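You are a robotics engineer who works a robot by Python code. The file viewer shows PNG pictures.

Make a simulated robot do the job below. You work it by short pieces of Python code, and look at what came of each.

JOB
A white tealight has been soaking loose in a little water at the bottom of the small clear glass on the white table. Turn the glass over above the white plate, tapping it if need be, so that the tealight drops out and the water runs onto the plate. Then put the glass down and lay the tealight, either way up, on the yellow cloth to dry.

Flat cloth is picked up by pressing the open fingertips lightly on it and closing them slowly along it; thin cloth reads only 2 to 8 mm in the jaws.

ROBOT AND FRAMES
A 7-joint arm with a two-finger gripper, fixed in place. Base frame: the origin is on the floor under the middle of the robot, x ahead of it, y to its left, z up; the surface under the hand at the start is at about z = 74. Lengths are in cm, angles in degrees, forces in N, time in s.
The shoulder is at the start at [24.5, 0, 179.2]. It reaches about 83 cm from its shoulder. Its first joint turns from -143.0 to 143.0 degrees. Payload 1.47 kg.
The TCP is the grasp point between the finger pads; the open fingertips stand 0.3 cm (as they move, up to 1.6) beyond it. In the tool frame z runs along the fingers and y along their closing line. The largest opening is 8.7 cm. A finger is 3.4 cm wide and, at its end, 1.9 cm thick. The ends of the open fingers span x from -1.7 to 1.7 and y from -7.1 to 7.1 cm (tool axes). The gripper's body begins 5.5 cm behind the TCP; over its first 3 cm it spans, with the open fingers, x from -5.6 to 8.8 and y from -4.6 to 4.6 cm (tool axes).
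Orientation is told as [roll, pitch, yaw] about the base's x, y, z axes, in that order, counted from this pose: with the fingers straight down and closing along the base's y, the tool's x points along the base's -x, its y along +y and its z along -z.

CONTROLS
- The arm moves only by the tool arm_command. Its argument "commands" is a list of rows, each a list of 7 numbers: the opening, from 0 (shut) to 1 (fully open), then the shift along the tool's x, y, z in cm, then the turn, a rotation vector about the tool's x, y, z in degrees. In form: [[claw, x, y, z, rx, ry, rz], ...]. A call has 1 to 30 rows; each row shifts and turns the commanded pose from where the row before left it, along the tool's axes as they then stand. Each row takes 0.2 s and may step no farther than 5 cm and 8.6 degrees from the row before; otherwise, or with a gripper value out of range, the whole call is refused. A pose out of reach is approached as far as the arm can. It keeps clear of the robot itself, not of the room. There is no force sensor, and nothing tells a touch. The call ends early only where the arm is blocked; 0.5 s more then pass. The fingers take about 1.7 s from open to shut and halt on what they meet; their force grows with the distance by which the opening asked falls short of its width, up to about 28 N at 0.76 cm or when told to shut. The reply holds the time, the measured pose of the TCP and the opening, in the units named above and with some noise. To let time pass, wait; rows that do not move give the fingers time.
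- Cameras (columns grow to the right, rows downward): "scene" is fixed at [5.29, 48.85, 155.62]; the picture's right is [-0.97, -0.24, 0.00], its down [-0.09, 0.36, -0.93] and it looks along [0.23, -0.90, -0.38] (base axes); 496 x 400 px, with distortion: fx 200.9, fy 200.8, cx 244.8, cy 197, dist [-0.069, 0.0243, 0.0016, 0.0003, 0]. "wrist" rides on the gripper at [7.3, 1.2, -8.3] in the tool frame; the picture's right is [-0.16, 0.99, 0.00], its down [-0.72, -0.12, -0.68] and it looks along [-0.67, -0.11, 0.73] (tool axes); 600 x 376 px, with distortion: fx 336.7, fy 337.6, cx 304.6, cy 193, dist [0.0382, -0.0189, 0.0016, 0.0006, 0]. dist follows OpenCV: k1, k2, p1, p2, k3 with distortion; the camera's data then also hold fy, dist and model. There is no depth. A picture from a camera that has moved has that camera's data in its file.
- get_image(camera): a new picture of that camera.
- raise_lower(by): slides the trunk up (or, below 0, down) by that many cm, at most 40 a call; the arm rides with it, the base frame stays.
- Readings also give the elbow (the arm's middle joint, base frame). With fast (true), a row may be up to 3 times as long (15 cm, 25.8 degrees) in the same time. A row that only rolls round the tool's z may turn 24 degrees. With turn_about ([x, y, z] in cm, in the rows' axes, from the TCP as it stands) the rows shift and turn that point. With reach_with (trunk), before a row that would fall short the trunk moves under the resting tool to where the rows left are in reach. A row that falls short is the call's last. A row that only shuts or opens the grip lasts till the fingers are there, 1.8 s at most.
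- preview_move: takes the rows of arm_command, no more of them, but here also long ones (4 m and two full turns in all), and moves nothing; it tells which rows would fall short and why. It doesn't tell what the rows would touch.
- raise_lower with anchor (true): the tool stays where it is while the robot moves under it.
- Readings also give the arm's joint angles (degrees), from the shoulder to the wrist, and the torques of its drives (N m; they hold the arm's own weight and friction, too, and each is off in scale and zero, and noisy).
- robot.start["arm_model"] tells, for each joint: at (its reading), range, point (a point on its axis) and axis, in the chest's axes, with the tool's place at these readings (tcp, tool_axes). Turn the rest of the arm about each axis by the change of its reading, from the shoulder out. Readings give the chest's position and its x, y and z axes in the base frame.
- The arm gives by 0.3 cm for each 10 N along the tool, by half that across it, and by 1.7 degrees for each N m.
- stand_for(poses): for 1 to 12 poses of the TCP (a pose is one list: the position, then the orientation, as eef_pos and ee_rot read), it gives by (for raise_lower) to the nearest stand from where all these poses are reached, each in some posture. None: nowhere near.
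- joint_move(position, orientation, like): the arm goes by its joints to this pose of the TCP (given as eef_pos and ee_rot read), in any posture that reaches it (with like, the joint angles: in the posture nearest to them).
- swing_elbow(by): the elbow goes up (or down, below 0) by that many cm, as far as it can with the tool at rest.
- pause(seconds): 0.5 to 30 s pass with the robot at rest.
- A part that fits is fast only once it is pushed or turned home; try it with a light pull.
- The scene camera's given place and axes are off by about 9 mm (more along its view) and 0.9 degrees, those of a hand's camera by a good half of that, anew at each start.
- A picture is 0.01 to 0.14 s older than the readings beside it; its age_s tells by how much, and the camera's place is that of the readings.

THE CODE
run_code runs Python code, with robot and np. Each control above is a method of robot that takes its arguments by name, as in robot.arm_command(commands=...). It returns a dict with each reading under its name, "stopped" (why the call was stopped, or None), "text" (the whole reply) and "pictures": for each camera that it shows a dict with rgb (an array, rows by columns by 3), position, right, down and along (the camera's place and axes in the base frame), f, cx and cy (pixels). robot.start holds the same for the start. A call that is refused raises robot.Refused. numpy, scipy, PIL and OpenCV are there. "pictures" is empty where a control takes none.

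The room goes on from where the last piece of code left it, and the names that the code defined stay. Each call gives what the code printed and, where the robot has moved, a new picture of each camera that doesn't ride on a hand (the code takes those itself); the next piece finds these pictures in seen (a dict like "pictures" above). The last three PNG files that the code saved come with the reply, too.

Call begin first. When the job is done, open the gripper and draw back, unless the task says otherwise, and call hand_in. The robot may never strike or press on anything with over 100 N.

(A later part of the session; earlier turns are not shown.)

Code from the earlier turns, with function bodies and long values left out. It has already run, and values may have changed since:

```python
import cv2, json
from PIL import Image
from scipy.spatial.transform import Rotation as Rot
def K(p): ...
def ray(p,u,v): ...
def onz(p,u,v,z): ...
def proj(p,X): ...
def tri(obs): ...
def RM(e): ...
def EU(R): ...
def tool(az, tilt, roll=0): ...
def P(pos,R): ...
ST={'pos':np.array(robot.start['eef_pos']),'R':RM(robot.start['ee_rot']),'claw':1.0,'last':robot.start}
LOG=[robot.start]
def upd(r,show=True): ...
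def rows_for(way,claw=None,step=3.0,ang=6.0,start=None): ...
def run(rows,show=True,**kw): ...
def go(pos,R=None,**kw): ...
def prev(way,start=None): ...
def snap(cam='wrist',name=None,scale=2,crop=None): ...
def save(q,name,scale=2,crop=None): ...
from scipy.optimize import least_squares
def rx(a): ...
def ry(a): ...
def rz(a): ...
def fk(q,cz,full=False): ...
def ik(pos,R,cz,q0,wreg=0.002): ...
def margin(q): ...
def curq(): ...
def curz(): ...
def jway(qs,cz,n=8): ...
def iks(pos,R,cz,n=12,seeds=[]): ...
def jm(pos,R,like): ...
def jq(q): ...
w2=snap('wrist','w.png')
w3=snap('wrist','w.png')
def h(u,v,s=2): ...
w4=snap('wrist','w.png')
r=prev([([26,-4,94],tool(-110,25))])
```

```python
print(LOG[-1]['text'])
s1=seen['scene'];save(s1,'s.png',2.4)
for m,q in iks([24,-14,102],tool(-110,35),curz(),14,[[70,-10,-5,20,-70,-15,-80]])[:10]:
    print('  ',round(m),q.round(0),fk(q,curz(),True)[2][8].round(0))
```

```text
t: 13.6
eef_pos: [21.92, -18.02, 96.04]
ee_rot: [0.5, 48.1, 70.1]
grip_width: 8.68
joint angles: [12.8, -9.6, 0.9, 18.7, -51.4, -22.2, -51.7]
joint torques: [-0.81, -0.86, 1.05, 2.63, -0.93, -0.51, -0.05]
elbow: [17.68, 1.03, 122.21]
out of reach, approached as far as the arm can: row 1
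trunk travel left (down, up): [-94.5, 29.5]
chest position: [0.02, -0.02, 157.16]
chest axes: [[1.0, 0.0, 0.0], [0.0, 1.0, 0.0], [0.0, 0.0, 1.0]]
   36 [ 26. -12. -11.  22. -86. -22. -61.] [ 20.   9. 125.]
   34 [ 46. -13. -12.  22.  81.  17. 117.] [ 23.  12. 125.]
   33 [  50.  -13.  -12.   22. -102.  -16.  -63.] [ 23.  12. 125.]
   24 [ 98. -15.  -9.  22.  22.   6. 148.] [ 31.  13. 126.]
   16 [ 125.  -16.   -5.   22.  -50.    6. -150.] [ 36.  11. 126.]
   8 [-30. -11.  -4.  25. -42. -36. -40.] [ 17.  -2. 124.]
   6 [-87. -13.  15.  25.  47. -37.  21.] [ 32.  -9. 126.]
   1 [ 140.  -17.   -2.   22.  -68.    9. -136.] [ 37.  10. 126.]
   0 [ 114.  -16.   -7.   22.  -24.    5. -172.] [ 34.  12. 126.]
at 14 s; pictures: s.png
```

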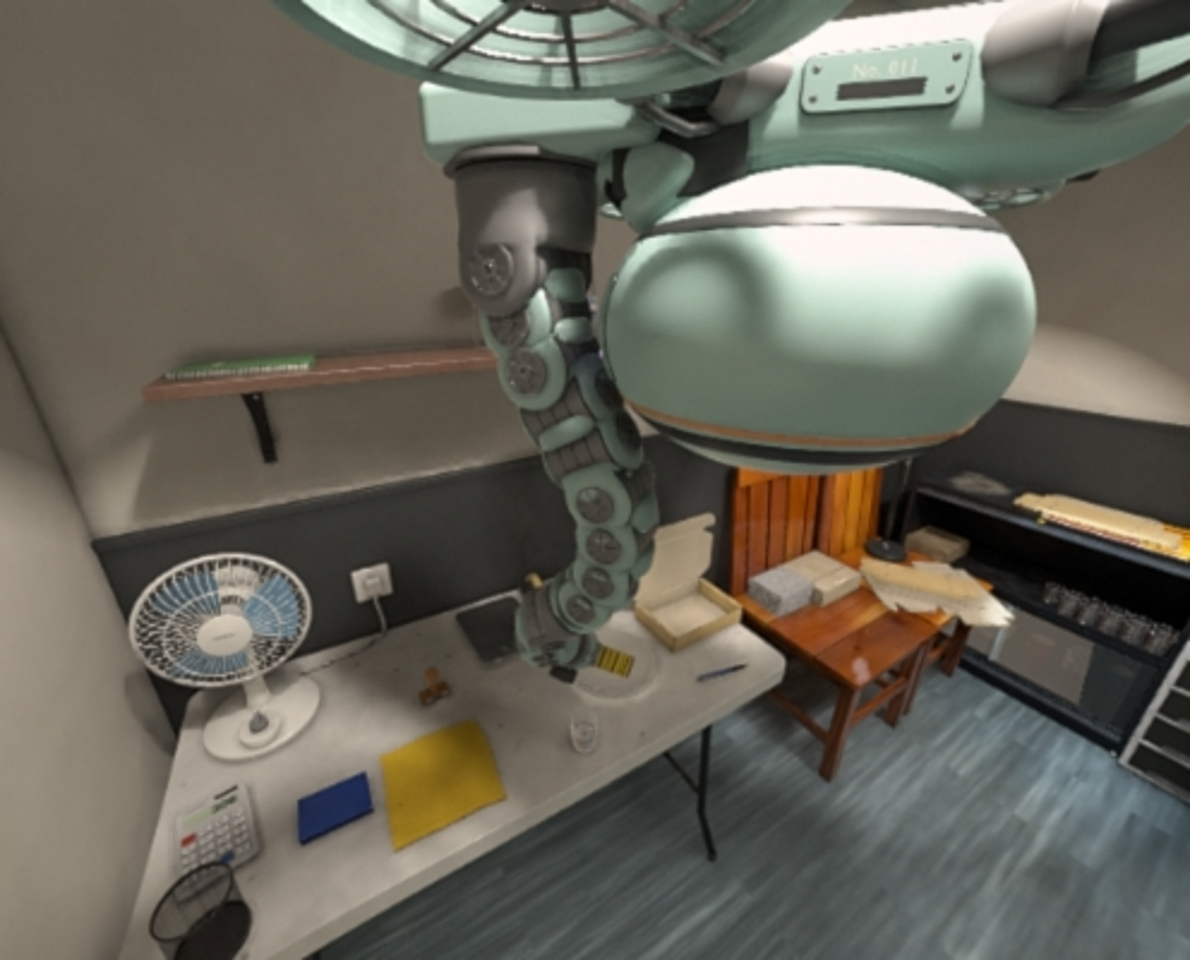

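```python
qT=iks([24,-16,106],tool(-110,35),curz(),0,[[55,-15,-12,24,-100,-16,-63]])[0][1];print(qT)
jq(qT)
s1=snap('scene')
upd(robot.raise_lower(by=-8))
s2=snap('scene','s.png',2.4)
w5=snap('wrist','w2.png')
```

```text
[ 49.86 -14.6  -15.31  26.21 -95.34 -14.32 -80.69]
Traceback (most recent call last):
  File "code20", line 3, in <module>
    jq(qT)
    ~~^^^^
  File "code13", line 7, in jq
    a,b=fk(q,curz()); return jm(a,b,q)
                             ~~^^^^^^^
  File "code12", line 3, in jm
    r=robot.joint_move(position=[float(v) for v in pos],orientation=[float(v) for v in EU(R)],like=[float(v) for v in like]); return upd(r)
Refused: it found no way there; nothing moved
at 14 s; pictures: scene
```

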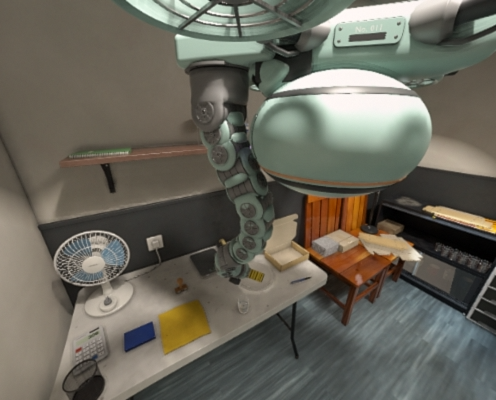

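```python
def bodyd(q,c=-2):
    pts=fk(q,0,True)[2][1:]
    return np.linalg.norm(pts-[0,0,c],axis=1).min()
for q in (curq(),qT,[34,-14,-1,22,-68,-13,-72],[12.2,-5.9,.8,12.4,-57,-19,-38]): print(q,[round(bodyd(q,c),1) for c in (0,-4,-8)])
for pos,az in (([24,-14,100],-110),([24,-14,100],-130)):
  for q1 in (40,60,80,100):
    q,e=ik(np.array(pos,float),tool(az,35),curz(),[q1,-12,-10,22,-100,-12,-63]);print(az,q.round(0),round(e,2),[round(bodyd(q,c),1) for c in (0,-4,-8)])
```

```text
[ 12.8  -9.6   0.9  18.7 -51.4 -22.2 -51.7] [np.float64(24.0), np.float64(22.1), np.float64(20.1)]
[ 49.86 -14.6  -15.31  26.21 -95.34 -14.32 -80.69] [np.float64(24.0), np.float64(22.3), np.float64(21.2)]
[34, -14, -1, 22, -68, -13, -72] [np.float64(23.0), np.float64(21.0), np.float64(19.1)]
[12.2, -5.9, 0.8, 12.4, -57, -19, -38] [np.float64(24.5), np.float64(23.7), np.float64(22.4)]
-110 [  49.  -12.  -10.   19. -101.  -17.  -56.] 0.0 [np.float64(24.3), np.float64(23.0), np.float64(21.8)]
-110 [  57.  -12.  -10.   19. -108.  -15.  -55.] 0.0 [np.float64(24.4), np.float64(23.6), np.float64(22.5)]
-110 [  65.  -12.  -10.   19. -115.  -13.  -53.] 0.0 [np.float64(24.5), np.float64(23.9), np.float64(23.2)]
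-110 [  72.  -13.  -10.   19. -121.  -12.  -51.] 0.0 [np.float64(24.6), np.float64(24.2), np.float64(23.8)]
-130 [ 57.  -9. -14.  18. -99. -21. -56.] 0.0 [np.float64(24.6), np.float64(24.0), np.float64(23.1)]
-130 [  66.   -9.  -14.   18. -107.  -19.  -55.] 0.0 [np.float64(24.6), np.float64(24.2), np.float64(23.6)]
-130 [  74.  -10.  -15.   17. -115.  -18.  -54.] 0.0 [np.float64(24.7), np.float64(24.3), np.float64(24.0)]
-130 [  82.  -11.  -15.   17. -122.  -16.  -52.] 0.0 [np.float64(24.8), np.float64(24.4), np.float64(24.3)]
at 14 s; pictures: none, as the robot has not moved
```

```python
qT,e=ik(np.array([24,-14,100.]),tool(-120,35),curz(),[100,-12,-10,20,-110,-12,-63]);print(qT,e)
try:
    jq(qT)
except robot.Refused as ex:
    print('refused',ex)
    prev([([24,-14,100.],tool(-120,35))])
```

```text
[  80.54  -11.94  -12.38   18.36 -125.68  -13.04  -50.94] 0.0012125521014047774
t 16.3 pos [24.06, -13.97, 100.05] rot [0.4, 54.9, 60.4] w 8.68 q [75.2, -11.6, -12.7, 18.5, -120.0, -14.1, -53.7] elb [29.66, 11.14, 124.42] chest 157.11
at 16 s; pictures: scene
```

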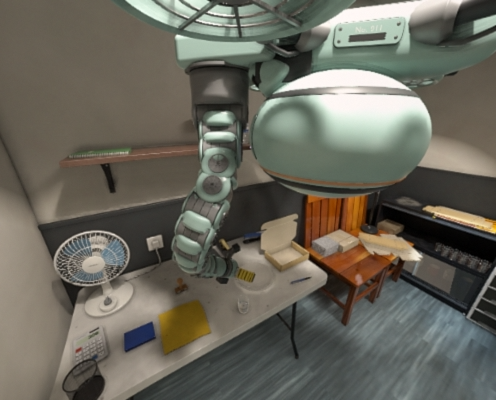

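```python
s1=snap('scene')
w5=snap('wrist','w.png')
upd(robot.raise_lower(by=-8))
r=prev([([29,-5,92],tool(-120,22))])
if 'every row' in r['text']:
    go([29,-5,92],tool(-120,22))
s2=snap('scene','s.png',2.4)
w6=snap('wrist','w2.png')
```

```text
t 17.8 pos [24.06, -13.78, 92.0] rot [0.4, 54.9, 60.4] w 8.68 q [74.8, -11.6, -12.6, 18.5, -119.7, -14.2, -53.6] elb [29.38, 11.07, 116.42] chest 149.16  
every row is in reach
t 19.4 pos [28.88, -5.13, 91.99] rot [-0.6, 68.0, 59.5] w 8.68 q [66.5, -2.8, -16.7, -0.8, -127.1, -33.8, -10.9] elb [33.35, 8.87, 115.19] chest 148.99
at 19 s; pictures: scene, w.png, s.png, w2.png
```

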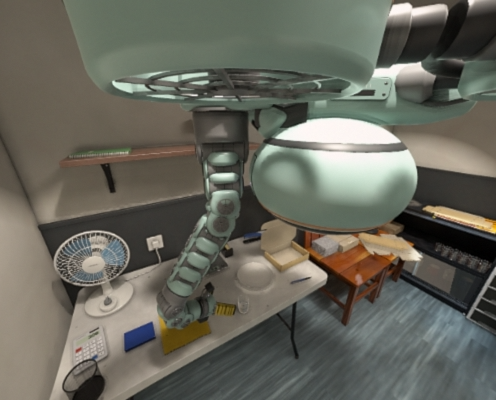

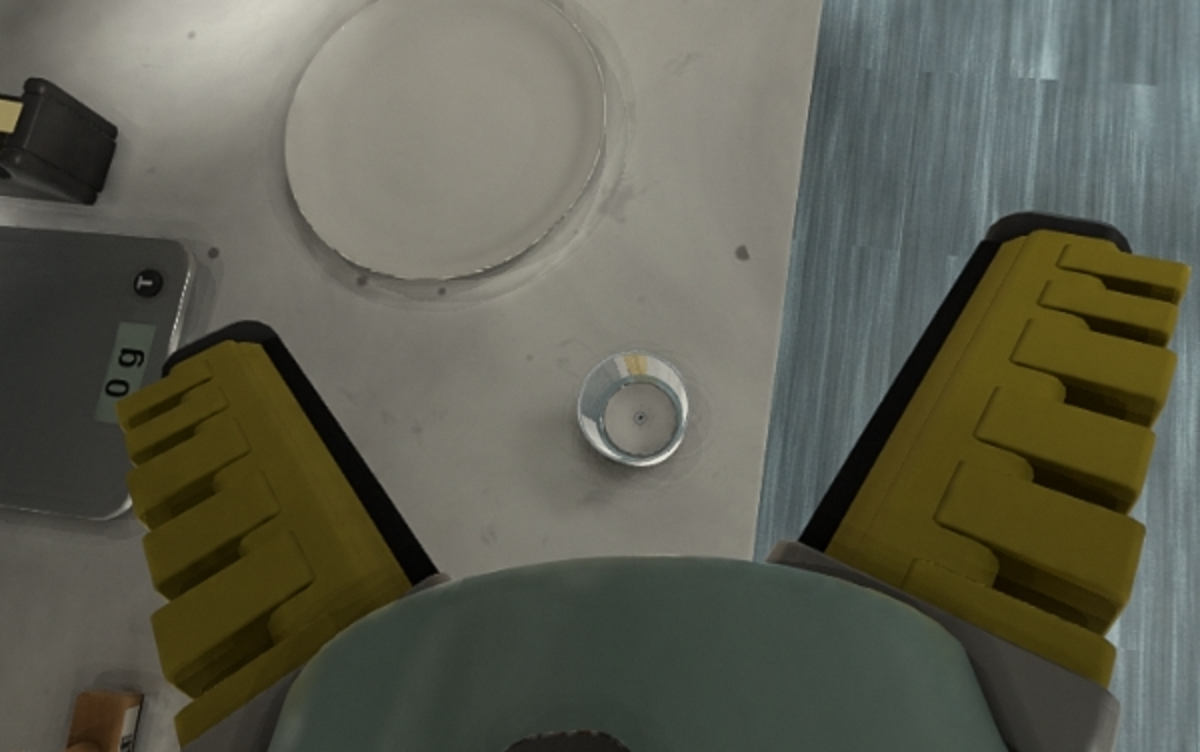

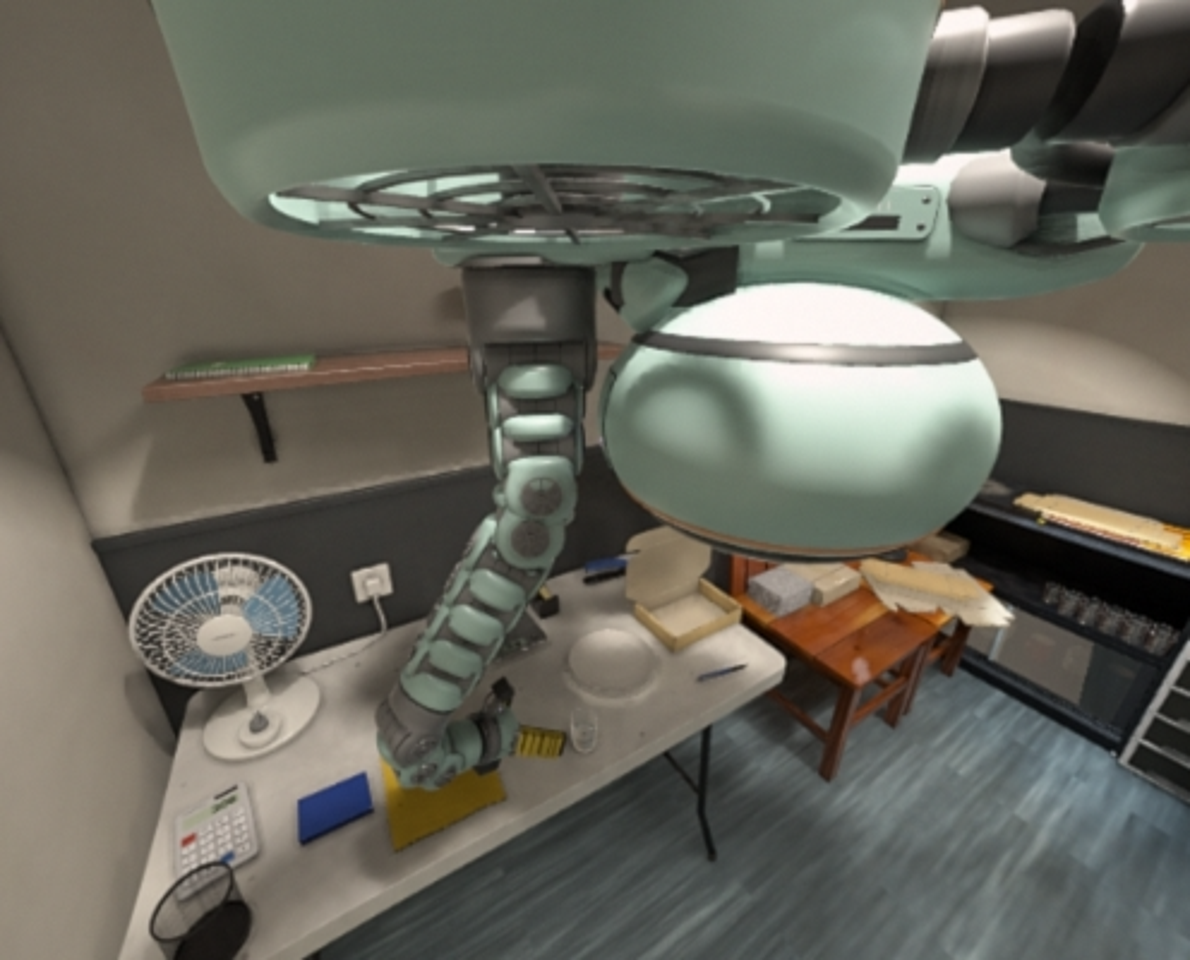

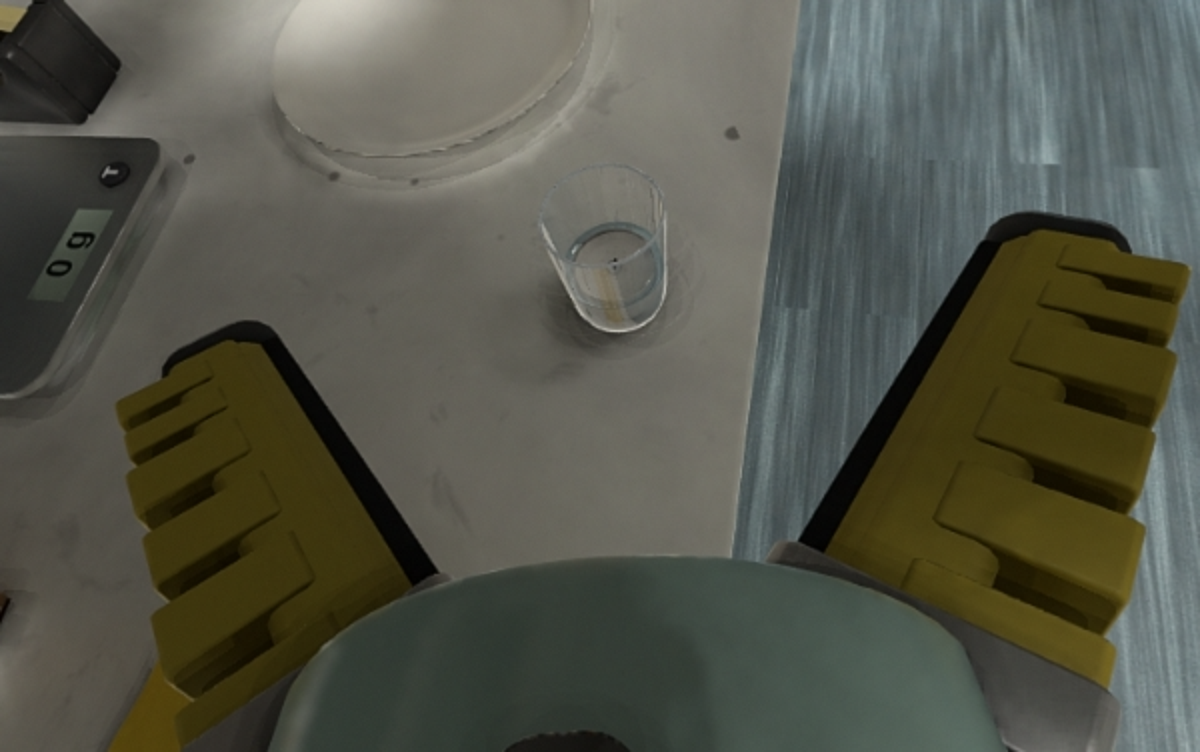

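```python
def shifted(q,dz): 
    q=dict(q);q['position']=np.array(q['position'])-[0,0,dz];return q
a=shifted(s1,157.16);b=shifted(s2,149.0)
for n,u1,u2 in (('spokeL',(430,67),(425,232)),('spokeM',(575,85),(578,241)),('spokeR',(722,62),(720,235)),('hub',(565,0),(570,222))):
    print(n,tri([(a,*h(*u1,2.4)),(b,*h(*u2,2.4))]))
for uv in ((205,170),(160,10),(900,160),(935,10)):
    o,d=ray(b,*h(*uv,2.4));print(uv,o,d)
spots={'A':[(w3,763,307),(w4,787,267),(w5,741,253),(w6,731,133)],
'B':[(w3,289,220),(w4,183,161),(w5,213,253),(w6,189,160)],
'C':[(w3,420,271),(w4,348,225),(w5,362,281),(w6,333,176)],
'D':[(w3,490,293),(w4,437,253),(w5,442,291),(w6,415,182)],
'E':[(w3,560,369),(w4,525,348),(w5,529,357),(w6,501,237)],
'T':[(w3,230,244),(w4,102,189),(w5,148,283),(w6,114,174)],
'wick':[(w2,45,47),(w3,648,447),(w4,637,449),(w5,640,418),(w6,615,263)]}
for k,v in spots.items(): print(k,tri([(q,*h(x,y)) for q,x,y in v]))
```

```text
spokeL (array([21.23, 21.7 ,  9.28]), [array([-4.5, -1.1]), array([4.1, 0.6])])
spokeM (array([13.84, 17.75,  8.94]), [array([0.5, 0. ]), array([-0.4,  0. ])])
spokeR (array([ 5.64, 18.68,  9.07]), [array([ 2.5, -0.4]), array([-2.2,  0.2])])
hub (array([12.03, 25.74,  9.15]), [array([0.6, 0. ]), array([-0.5,  0. ])])
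(205, 170) [ 5.29 48.85  6.62] [ 0.75 -0.64  0.16]
(160, 10) [ 5.29 48.85  6.62] [ 0.72 -0.61  0.33]
(900, 160) [ 5.29 48.85  6.62] [-0.26 -0.95  0.19]
(935, 10) [ 5.29 48.85  6.62] [-0.26 -0.9   0.35]
A (array([ 13.12, -22.13,  73.62]), [array([ 0., -0.]), array([-0.3, -0.2]), array([-0.1,  0.2]), array([ 0.4, -0.1])])
B (array([ 39.18, -42.65,  73.54]), [array([-0.2, -0.1]), array([-0.1,  0.2]), array([-0. , -0.1]), array([ 0.4, -0. ])])
C (array([ 32.26, -34.86,  73.65]), [array([0.1, 0.1]), array([-0.3, -0.2]), array([-0.4, -0. ]), array([0.5, 0. ])])
D (array([ 28.59, -31.26,  73.52]), [array([0.3, 0.2]), array([-0.1, -0.4]), array([-0.4,  0.1]), array([0.1, 0. ])])
E (array([ 26.56, -24.52,  73.62]), [array([ 0.1, -0.2]), array([-0. , -0.1]), array([-0.2,  0.3]), array([ 0.1, -0.1])])
T (array([ 42.69, -41.89,  75.52]), [array([-0., -0.]), array([0.2, 0.2]), array([-0.4, -0.1]), array([ 0.3, -0. ])])
wick (array([ 23.54, -17.31,  76.01]), [array([-6.5, -3.1]), array([0.2, 0.4]), array([0.2, 0.2]), array([-0.3,  1. ]), array([0.3, 2.9])])
at 19 s; pictures: none, as the robot has not moved
```

```python
ZT=73.6
def fitcirc(obs,x0,fix=None):
    def f(x):
        x=x.copy()
        if fix:
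            for k,v in fix.items(): x[k]=v
        res=[]
        for q,pts in obs:
            for u,v in pts:
                X=onz(q,*h(u,v),x[2]);res.append(np.linalg.norm(X[:2]-x[:2])-x[3])
        return res
    s=least_squares(f,np.array(x0,float));return s.x,np.abs(s.fun).max()
rim=[(w4,[(565,452),(693,450),(630,385),(630,517)]),(w5,[(577,410),(688,405),(632,350),(636,467)]),(w6,[(540,217),(665,210),(610,164),(600,267)]),(w3,[(596,448),(691,447),(643,401),(643,496)])]
G,e=fitcirc(rim,[23.6,-17.3,80,2.8]);print(G,e)
pl=[(w3,[(364,150),(666,130),(515,290),(420,264),(600,258),(440,12),(610,15)]),(w4,[(272,70),(660,50),(450,245),(350,215),(580,200)]),(w5,[(286,150),(606,110),(425,280),(540,240),(330,42)]),(w6,[(274,80),(385,157),(520,113),(590,20)])]
PL,e=fitcirc(pl,[22,-40,76,10]);print(PL,e)
def circ(c,r,z,n=90):
    t=np.linspace(0,2*np.pi,n);return np.stack([c[0]+r*np.cos(t),c[1]+r*np.sin(t),np.full(n,z)],1)
def overlay(q,curves,name,scale=4,crop=None,gain=1.0):
    x0,y0=(crop[:2] if crop else (0,0))
    im=Image.fromarray(np.clip(q['rgb']*gain,0,255).astype(np.uint8))
    if crop: im=im.crop(crop)
    a=np.array(im.resize((int(im.width*scale),int(im.height*scale)),Image.BICUBIC))
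    for c in curves:
        for u,v in proj(q,c):
            if abs(u)<5000 and abs(v)<5000: cv2.circle(a,(int(round((u-x0+.5)*scale-.5)),int(round((v-y0+.5)*scale-.5))),1,(255,0,0),-1)
    Image.fromarray(a).save(name)
overlay(w6,[circ(G,G[3],G[2],30),circ(G,2.4,ZT,30)],'a.png',8,(250,70,360,180),1.4)
overlay(w6,[circ(PL,PL[3],PL[2],60)],'b.png',5,(120,0,340,110),1.3)
overlay(w4,[],'c.png',8,(265,175,365,275),1.4)
```

```text
[ 23.58 -17.32  79.95   2.62] 0.15225928436603509
[ 22.62 -39.08  75.71   9.96] 0.17963369438429488
at 19 s; pictures: a.png, b.png, c.png
```

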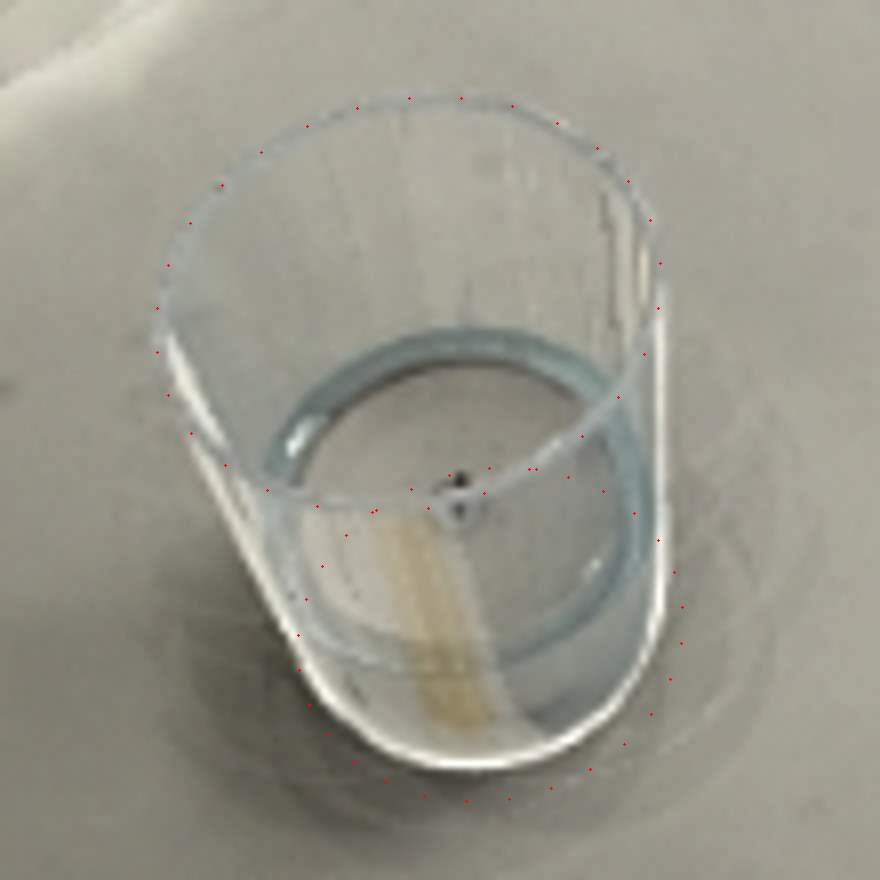

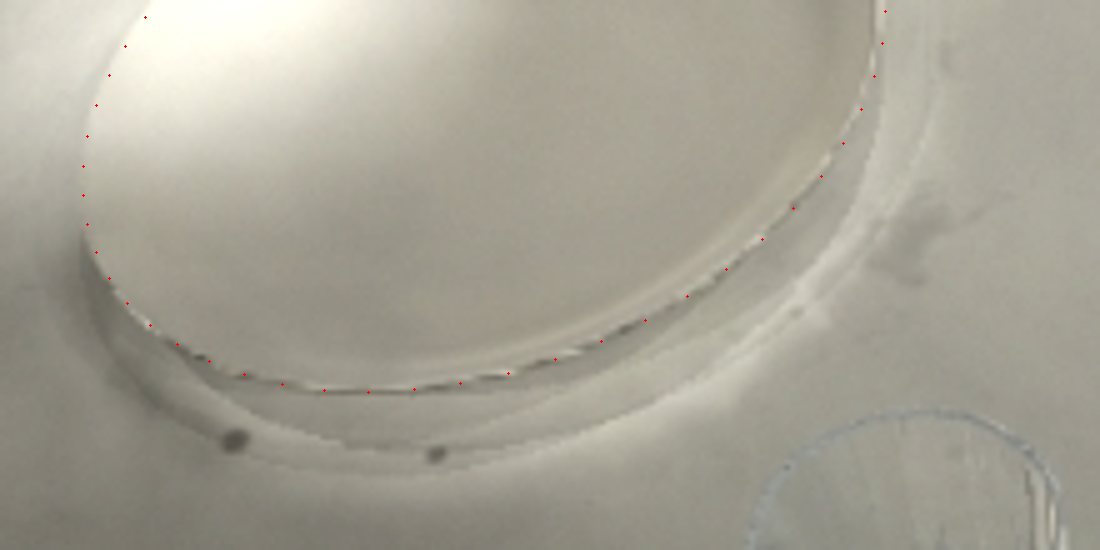

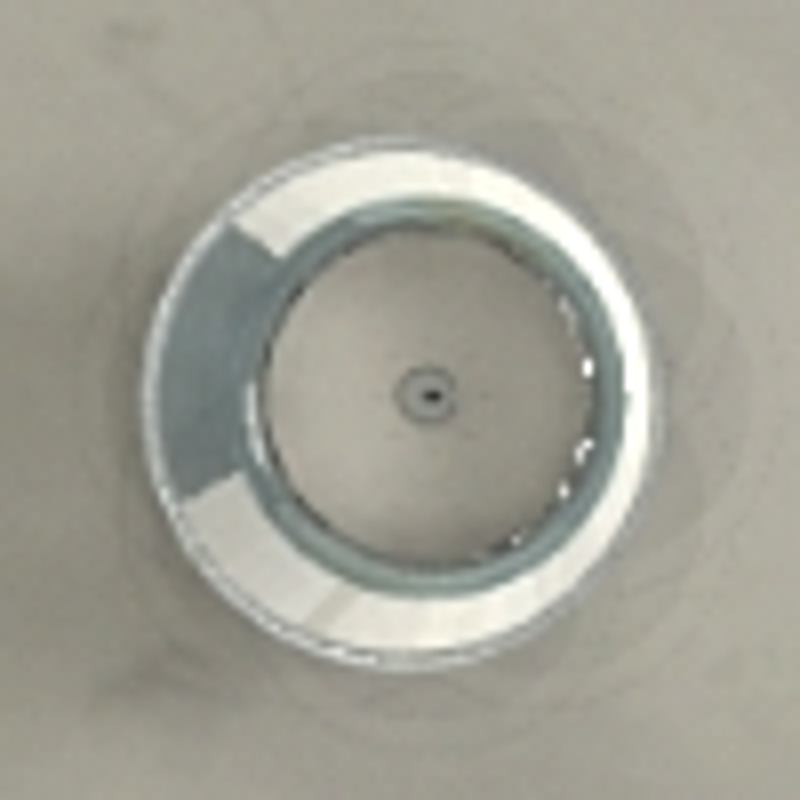

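```python
GC=np.array([23.58,-17.32]);PC=np.array([22.62,-39.08])
def track(way,cz,q0,show=True,n=4):
    q=np.array(q0,float);out=[];pa,Ra=way[0]
    for pb,Rb in way:
        pb=np.array(pb,float);pa=np.array(pa,float)
        rv=Rot.from_matrix(Ra.T@Rb).as_rotvec()
        for s in np.linspace(0,1,n+1)[1:]:
            q,e=ik(pa*(1-s)+pb*s,Ra@Rot.from_rotvec(rv*s).as_matrix(),cz,q)
        out.append((q.copy(),e))
        if show: print('  ',pb.round(0),q.round(0),'e',round(e,1),'m',round(margin(q)),'b',round(bodyd(q,-8),1),'minz',round(fk(q,cz,True)[2][:-1,2].min()))
        pa,Ra=pb,Rb
    return out
def plan(az,azf,sg):
    # tool(az,tilt) with tilt>90 is the pose past the vertical (camera under)
    a2=azf+180*sg
    way=[([*GC,77.5],tool(az,25)),([*GC,86],tool(az,25)),([*PC,86],tool(az,40)),([*PC,84],tool(az,75))]
    for s in (1/3,2/3,1): way.append(([*PC,84],tool(az+(a2-az)*s,75)))
    for t,z in ((110,82),(145,82),(165,85),(180,87),(200,90)): way.append(([*PC,z],tool(a2,t)))
    return way
for cz in (122,128):
  for sg in (1,-1):
    print(cz,sg);track(plan(-120,-100,sg),cz,[70,-10,-14,16,-120,-25,-50])
```

```text
122 1
   [ 24. -17.  78.] [  44.  -14.  -26.   28. -121.  -17.  -74.] e 0.0 m 19 b 20.8 minz 83
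   [ 24. -17.  86.] [ -25.  -11.  -34.   37. -116.  -31.  -87.] e 0.1 m 0 b 17.0 minz 91
   [ 23. -39.  86.] [  78.    0.  -14.   31.  -53.  -24. -158.] e 0.0 m 14 b 24.6 minz 94
   [ 23. -39.  84.] [  98.    8.  -18.   27.  -46.  -37. -171.] e 0.0 m 1 b 24.3 minz 96
   [ 23. -39.  84.] [  75.    4.   36.   28.   68.  -31. -172.] e 4.5 m 0 b 21.0 minz 96
   [ 23. -39.  84.] [  80.    4.   36.   37.   68.  -36. -172.] e 19.9 m 0 b 20.5 minz 98
   [ 23. -39.  84.] [ -41.  -24.   29.   -2.  -10.   34. -161.] e 0.0 m 0 b 18.3 minz 96
   [ 23. -39.  82.] [ -31.  -24.   36.    3.  -23.   22. -150.] e 6.1 m 0 b 16.9 minz 92
   [ 23. -39.  82.] [ -39.  -24.   36.   24. -147.   29.   -9.] e 6.0 m 0 b 17.9 minz 82
   [ 23. -39.  85.] [ -44.  -24.   36.   25. -142.   36.   -3.] e 3.6 m 0 b 18.8 minz 84
   [ 23. -39.  87.] [ -47.  -24.   36.   26. -139.   39.   -2.] e 1.6 m 0 b 19.2 minz 85
   [ 23. -39.  90.] [ -29.  -22.   36.   23. -164.   39.  -20.] e 4.1 m 0 b 17.1 minz 86
122 -1
   [ 24. -17.  78.] [  44.  -14.  -26.   28. -121.  -17.  -74.] e 0.0 m 19 b 20.8 minz 83
   [ 24. -17.  86.] [ -25.  -11.  -34.   37. -116.  -31.  -87.] e 0.1 m 0 b 17.0 minz 91
   [ 23. -39.  86.] [  78.    0.  -14.   31.  -53.  -24. -158.] e 0.0 m 14 b 24.6 minz 94
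   [ 23. -39.  84.] [  98.    8.  -18.   27.  -46.  -37. -171.] e 0.0 m 1 b 24.3 minz 96
   [ 23. -39.  84.] [  99.   11.  -19.   22.  -52.  -39. -111.] e 0.0 m 1 b 24.2 minz 96
   [ 23. -39.  84.] [124.  16. -28.  12. -47. -39. -45.] e 0.0 m 0 b 21.7 minz 96
   [ 23. -39.  84.] [130.  19. -25.   9. -24. -39.  10.] e 0.0 m 0 b 20.4 minz 96
   [ 23. -39.  82.] [116.   3. -35.  25. -64. -28. -24.] e 0.0 m 1 b 24.2 minz 94
   [ 23. -39.  82.] [106.  -5. -29.  29. -22. -14. -42.] e 0.0 m 14 b 24.8 minz 89
   [ 23. -39.  85.] [101.  -6. -17.  28.   9.  -6. -43.] e 0.0 m 37 b 24.8 minz 88
   [ 23. -39.  87.] [ 93.  -5.  -7.  25.  21.   3. -34.] e 0.0 m 48 b 24.6 minz 87
   [ 23. -39.  90.] [ 85.  -3.  -1.  20.  20.  14. -21.] e 0.0 m 56 b 24.5 minz 83
128 1
   [ 24. -17.  78.] [  60.  -12.  -16.   22. -116.  -18.  -61.] e 0.0 m 36 b 22.7 minz 83
   [ 24. -17.  86.] [  33.  -14.  -34.   30. -128.  -17.  -76.] e 0.0 m 4 b 19.8 minz 91
   [ 23. -39.  86.] [  93.   -1.  -22.   26.  -62.  -16. -156.] e 0.0 m 16 b 24.6 minz 94
   [ 23. -39.  84.] [ 113.    5.  -26.   22.  -54.  -30. -170.] e 0.0 m 2 b 24.1 minz 96
   [ 23. -39.  84.] [  61.    0.   36.   24.   61.  -25. -172.] e 4.8 m 0 b 21.5 minz 96
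   [ 23. -39.  84.] [ -29.  -24.   31.    4.   -1.   23. -103.] e 0.0 m 0 b 16.4 minz 96
   [ 23. -39.  84.] [ -56.  -24.   19.    1.   -7.   29. -164.] e 0.0 m 0 b 20.6 minz 96
   [ 23. -39.  82.] [ -29.  -24.   36.    9.  -37.   13. -134.] e 3.4 m 0 b 16.7 minz 92
   [ 23. -39.  82.] [ -36.  -24.   36.   22. -146.   24.  -13.] e 1.7 m 0 b 17.6 minz 87
   [ 23. -39.  85.] [ -41.  -23.   34.   24. -149.   33.   -8.] e 0.0 m 2 b 18.4 minz 88
   [ 23. -39.  87.] [ -52.  -21.   23.   24. -164.   39.  -11.] e 0.4 m 0 b 20.3 minz 87
   [ 23. -39.  90.] [ -39.  -21.   30.   22. -164.   39.  -18.] e 4.9 m 0 b 18.5 minz 89
128 -1
   [ 24. -17.  78.] [  60.  -12.  -16.   22. -116.  -18.  -61.] e 0.0 m 36 b 22.7 minz 83
   [ 24. -17.  86.] [  33.  -14.  -34.   30. -128.  -17.  -76.] e 0.0 m 4 b 19.8 minz 91
   [ 23. -39.  86.] [  93.   -1.  -22.   26.  -62.  -16. -156.] e 0.0 m 16 b 24.6 minz 94
   [ 23. -39.  84.] [ 113.    5.  -26.   22.  -54.  -30. -170.] e 0.0 m 2 b 24.1 minz 96
   [ 23. -39.  84.] [ 112.   10.  -23.   17.  -56.  -33. -104.] e 0.0 m 19 b 23.8 minz 96
   [ 23. -39.  84.] [111.  16. -17.  11. -33. -36. -42.] e 0.0 m 10 b 23.2 minz 96
   [ 23. -39.  84.] [112.  18. -12.   9. -12. -36.   8.] e 0.0 m 9 b 22.9 minz 96
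   [ 23. -39.  82.] [103.   4. -15.  24. -28. -29.  -7.] e 0.0 m 29 b 24.3 minz 94
   [ 23. -39.  82.] [100.  -3. -11.  25. -16. -11.  -6.] e 0.0 m 41 b 24.7 minz 89
   [ 23. -39.  85.] [100.  -4.  -9.  22. -14.  -1.  -3.] e 0.0 m 41 b 24.8 minz 88
   [ 23. -39.  87.] [103.  -4.  -8.  19. -13.   9.  -3.] e 0.0 m 38 b 24.7 minz 87
   [ 23. -39.  90.] [105.  -0.  -6.  11. -10.  21.  -5.] e 0.0 m 36 b 24.5 minz 84
at 19 s; pictures: none, as the robot has not moved
```

```python
def totool(q,pos,R):
    q=dict(q);q['position']=R.T@(np.array(q['position'])-pos)
    for k in ('right','down','along'): q[k]=R.T@np.array(q[k])
    return q
WT=totool(w6,ST['pos'],ST['R']);print({k:v for k,v in WT.items() if k!='rgb'})
def onx(q,u,v,x):
    o,d=ray(q,u,v);return o+d*(x-o[0])/d[0]
for uv in ((272,332),(350,452),(437,575),(990,235),(900,385),(800,545),(240,321),(1020,213),(165,365),(1128,240)):
    print(uv,onx(WT,*h(*uv),1.7),onx(WT,*h(*uv),1.2))
def plan(az,azf,sg,b=78):
    way=[([*GC,77.5],tool(az,25)),([*GC,84],tool(az,25)),([23,-28,86],tool((az+azf)/2,40)),([*PC,85],tool(azf,b))]
    for s in (1/3,2/3,1): way.append(([*PC,85],tool(azf,b,180*s*sg)))
    for t,z in ((60,82),(35,82),(15,85),(0,87),(-20,90)): way.append(([*PC,z],tool(azf,t,180)))
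    return way
for cz in (132,):
  for az,azf in ((-120,-100),(-135,-110)):
    print(cz,az);track(plan(az,azf,1),cz,[70,-10,-14,16,-120,-25,-50])
```

```text
{'position': array([ 7.18,  1.05, -8.26]), 'right': array([-0.16,  0.99, -0.  ]), 'down': array([-0.72, -0.12, -0.68]), 'along': array([-0.67, -0.11,  0.73]), 'f': 336.7, 'cx': 304.6, 'cy': 193.0, 'fy': 337.6, 'dist': array([ 0.04, -0.02,  0.  ,  0.  ,  0.  ]), 'model': 'radial', 'age_s': 0.054}
(272, 332) [ 1.7  -4.99 -0.19] [ 1.2  -5.54  0.55]
(350, 452) [ 1.7  -2.96 -2.89] [ 1.2  -3.32 -2.4 ]
(437, 575) [ 1.7  -1.53 -4.68] [ 1.2  -1.77 -4.35]
(990, 235) [ 1.7   5.34 -0.19] [1.2  5.74 0.54]
(900, 385) [ 1.7   3.39 -2.82] [ 1.2   3.61 -2.32]
(800, 545) [ 1.7   1.93 -4.71] [ 1.2   2.01 -4.39]
(240, 321) [ 1.7  -5.68  0.23] [ 1.2  -6.29  1.  ]
(1020, 213) [1.7  5.9  0.24] [1.2  6.34 1.01]
(165, 365) [ 1.7  -6.47 -0.67] [ 1.2  -7.16  0.02]
(1128, 240) [ 1.7   6.77 -0.71] [ 1.2   7.29 -0.03]
132 -120
   [ 24. -17.  78.] [  63.   -9.  -12.   17. -117.  -19.  -50.] e 0.0 m 44 b 23.4 minz 83
   [ 24. -17.  84.] [  57.  -13.  -20.   25. -119.  -16.  -67.] e 0.0 m 32 b 22.2 minz 89
   [ 23. -28.  86.] [  73.  -10.   -7.   31.  -41.  -17. -141.] e 0.0 m 24 b 23.9 minz 94
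   [ 23. -39.  85.] [  92.    7.    0.   23.   -2.  -33. -172.] e 0.0 m 0 b 24.5 minz 97
   [ 23. -39.  85.] [  97.    7.   -6.   22.  -12.  -33. -117.] e 0.0 m 19 b 24.4 minz 97
   [ 23. -39.  85.] [103.   6. -11.  22. -22. -32. -62.] e 0.0 m 22 b 24.2 minz 97
   [ 23. -39.  85.] [108.   6. -16.  21. -30. -31.  -5.] e 0.0 m 24 b 24.1 minz 97
   [ 23. -39.  82.] [106.   1. -14.  22. -24. -21.  -6.] e 0.0 m 35 b 24.4 minz 93
   [ 23. -39.  82.] [104.  -2. -10.  21. -16.  -7.  -5.] e 0.0 m 37 b 24.7 minz 89
   [ 23. -39.  85.] [105.  -3.  -8.  18. -14.   4.  -4.] e 0.0 m 36 b 24.7 minz 88
   [ 23. -39.  87.] [107.  -1.  -7.  13. -12.  13.  -5.] e 0.0 m 34 b 24.6 minz 87
   [ 23. -39.  90.] [106.   5.  -5.   2.  -6.  29.  -8.] e 0.0 m 30 b 24.2 minz 84
132 -135
   [ 24. -17.  78.] [  71.   -7.  -15.   15. -116.  -23.  -50.] e 0.0 m 43 b 24.0 minz 83
   [ 24. -17.  84.] [  63.  -10.  -22.   23. -121.  -21.  -66.] e 0.0 m 27 b 23.3 minz 89
   [ 23. -28.  86.] [  78.   -8.  -21.   29.  -69.  -14. -137.] e 0.0 m 30 b 24.2 minz 94
   [ 23. -39.  85.] [ 103.    7.  -13.   22.  -27.  -31. -172.] e 0.0 m 0 b 24.2 minz 97
   [ 23. -39.  85.] [ 108.    6.  -17.   21.  -34.  -31. -115.] e 0.0 m 25 b 24.1 minz 97
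   [ 23. -39.  85.] [112.   6. -20.  20. -39. -30. -57.] e 0.0 m 28 b 24.0 minz 97
   [ 23. -39.  85.] [116.   6. -23.  20. -44. -29.   2.] e 0.0 m 25 b 24.0 minz 97
   [ 23. -39.  82.] [111.   1. -19.  21. -41. -20.   4.] e 0.0 m 30 b 24.4 minz 93
   [ 23. -39.  82.] [111.  -2. -17.  19. -56.  -6.  24.] e 0.0 m 30 b 24.8 minz 89
   [ 23. -39.  85.] [139.  -7. -21.  15. -63.   8.   6.] e 0.0 m 2 b 25.1 minz 88
   [ 23. -39.  87.] [141.  -4. -17.  10. -44.  17.  -7.] e 0.0 m 0 b 25.0 minz 87
   [ 23. -39.  90.] [ 96.   8.  -6.  -3.  14.  33. -15.] e 0.0 m 17 b 24.4 minz 84
at 19 s; pictures: none, as the robot has not moved
```

```python
dz=17
AZ=-120;AZF=-100
way=[([*GC,77.7+dz],tool(AZ,22)),([*GC,83+dz],tool(AZ,22)),([23,-28,86+dz],tool(-110,40)),([*PC,85+dz],tool(AZF,62,15)),([*PC,85+dz],tool(AZF,78,60)),([*PC,85+dz],tool(AZF,78,120)),([*PC,85+dz],tool(AZF,78,180)),([*PC,82+dz],tool(AZF,35,180)),([*PC,87+dz],tool(AZF,0,180))]
r=prev(way)
CAL=[]
if 'every row' in r['text']:
    for i,(a,b) in enumerate(way):
        go(a,b);q=snap('wrist');CAL.append((q,ST['pos'].copy(),ST['R'].copy()))
        if i==7: snap('scene','s.png',5,(170,200,320,330))
    ims=[np.array(Image.fromarray(c[0]['rgb'])) for c in CAL]
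    Image.fromarray(np.vstack([np.hstack(ims[i:i+3]) for i in (0,3,6)])).save('m.png')
```

```text
would fall short: row 3, 4, 5, 6, 7, 8, 9 (row 3: joint 3, 5 at its end (1 is at the shoulder); short by 1.6 cm and 3.0 degrees; another posture of the arm reaches the last pose; with reach_with the robot looks for a place from which the rows are in reach)
at 19 s; pictures: scene
```

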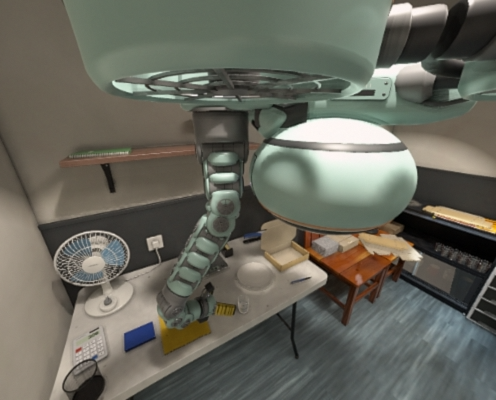

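```python
qT,e=ik(np.array(way[0][0]),way[0][1],curz(),[75,-9,-10,17,-120,-19,-50]);print(qT,e)
jq(qT)
r=prev(way[1:])
```

```text
[  68.13   -9.12  -11.56   16.08 -125.36  -19.63  -43.6 ] 0.00041478990658539404
t 22.0 pos [23.56, -17.33, 94.6] rot [0.3, 67.8, 60.4] w 8.68 q [63.6, -8.9, -11.4, 16.2, -120.6, -20.3, -45.3] elb [28.05, 9.0, 114.86] chest 148.98  
every row is in reach
at 22 s; pictures: scene
```

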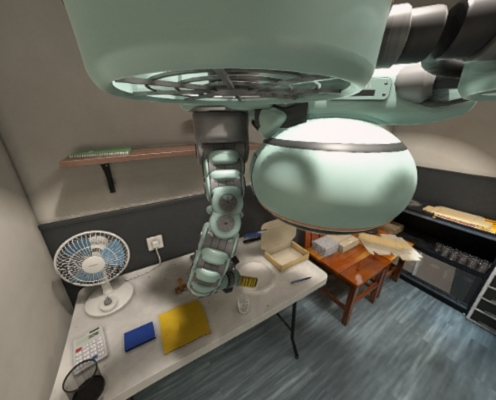

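```python
CAL=[(snap('wrist'),ST['pos'].copy(),ST['R'].copy())]
for i,(a,b) in enumerate(way[1:]):
    go(a,b);robot.pause(seconds=0.5);q=snap('wrist');CAL.append((q,ST['pos'].copy(),ST['R'].copy()))
    if i==6: snap('scene','s.png',6,(170,200,320,330))
ims=[c[0]['rgb'] for c in CAL]
Image.fromarray(np.vstack([np.hstack(ims[i:i+3]) for i in (0,3,6)])).save('m.png')
snap('scene','s2.png',6,(170,200,320,330));
```

```text
t 22.9 pos [23.65, -17.44, 99.92] rot [0.0, 68.0, 60.1] w 8.68 q [60.8, -12.4, -17.1, 22.4, -123.8, -17.6, -58.8] elb [28.68, 11.59, 117.81] chest 148.98  
t 25.1 pos [22.95, -27.82, 103.17] rot [-0.3, 50.1, 69.9] w 8.68 q [71.7, -10.3, -5.4, 31.4, -39.8, -17.6, -138.6] elb [25.86, 3.53, 117.11] chest 148.94  
t 26.9 pos [22.48, -38.97, 101.97] rot [-7.4, 27.1, 62.9] w 8.68 q [88.8, 2.1, 0.9, 25.6, -4.1, -27.0, -153.7] elb [24.36, -13.34, 118.46] chest 148.98  
t 29.5 pos [22.4, -39.15, 102.01] rot [-10.4, 5.8, 19.3] w 8.68 q [99.3, 6.7, -7.6, 22.2, -15.0, -32.3, -118.8] elb [25.86, -18.99, 121.08] chest 149.01  
t 32.4 pos [22.75, -39.13, 101.92] rot [-10.4, -6.4, -39.6] w 8.68 q [107.9, 6.2, -15.9, 21.4, -29.5, -30.9, -65.2] elb [27.81, -18.96, 122.27] chest 148.97  
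t 35.4 pos [22.68, -38.99, 102.14] rot [-0.3, -11.8, -99.9] w 8.68 q [115.2, 5.8, -21.9, 20.3, -40.6, -29.7, -9.0] elb [28.5, -19.3, 123.09] chest 148.83  
t 38.0 pos [22.65, -39.25, 99.05] rot [0.2, -55.0, -99.9] w 8.68 q [112.2, -2.8, -14.0, 20.5, -9.3, -7.0, -22.9] elb [30.27, -7.22, 116.32] chest 148.83  
t 40.2 pos [22.63, -39.0, 104.08] rot [-92.0, -89.8, -8.1] w 8.68 q [96.7, -1.3, -4.2, 13.9, 4.3, 12.9, -12.0] elb [26.79, -4.47, 113.09] chest 148.83
at 41 s; pictures: scene, s.png, m.png, s2.png
```

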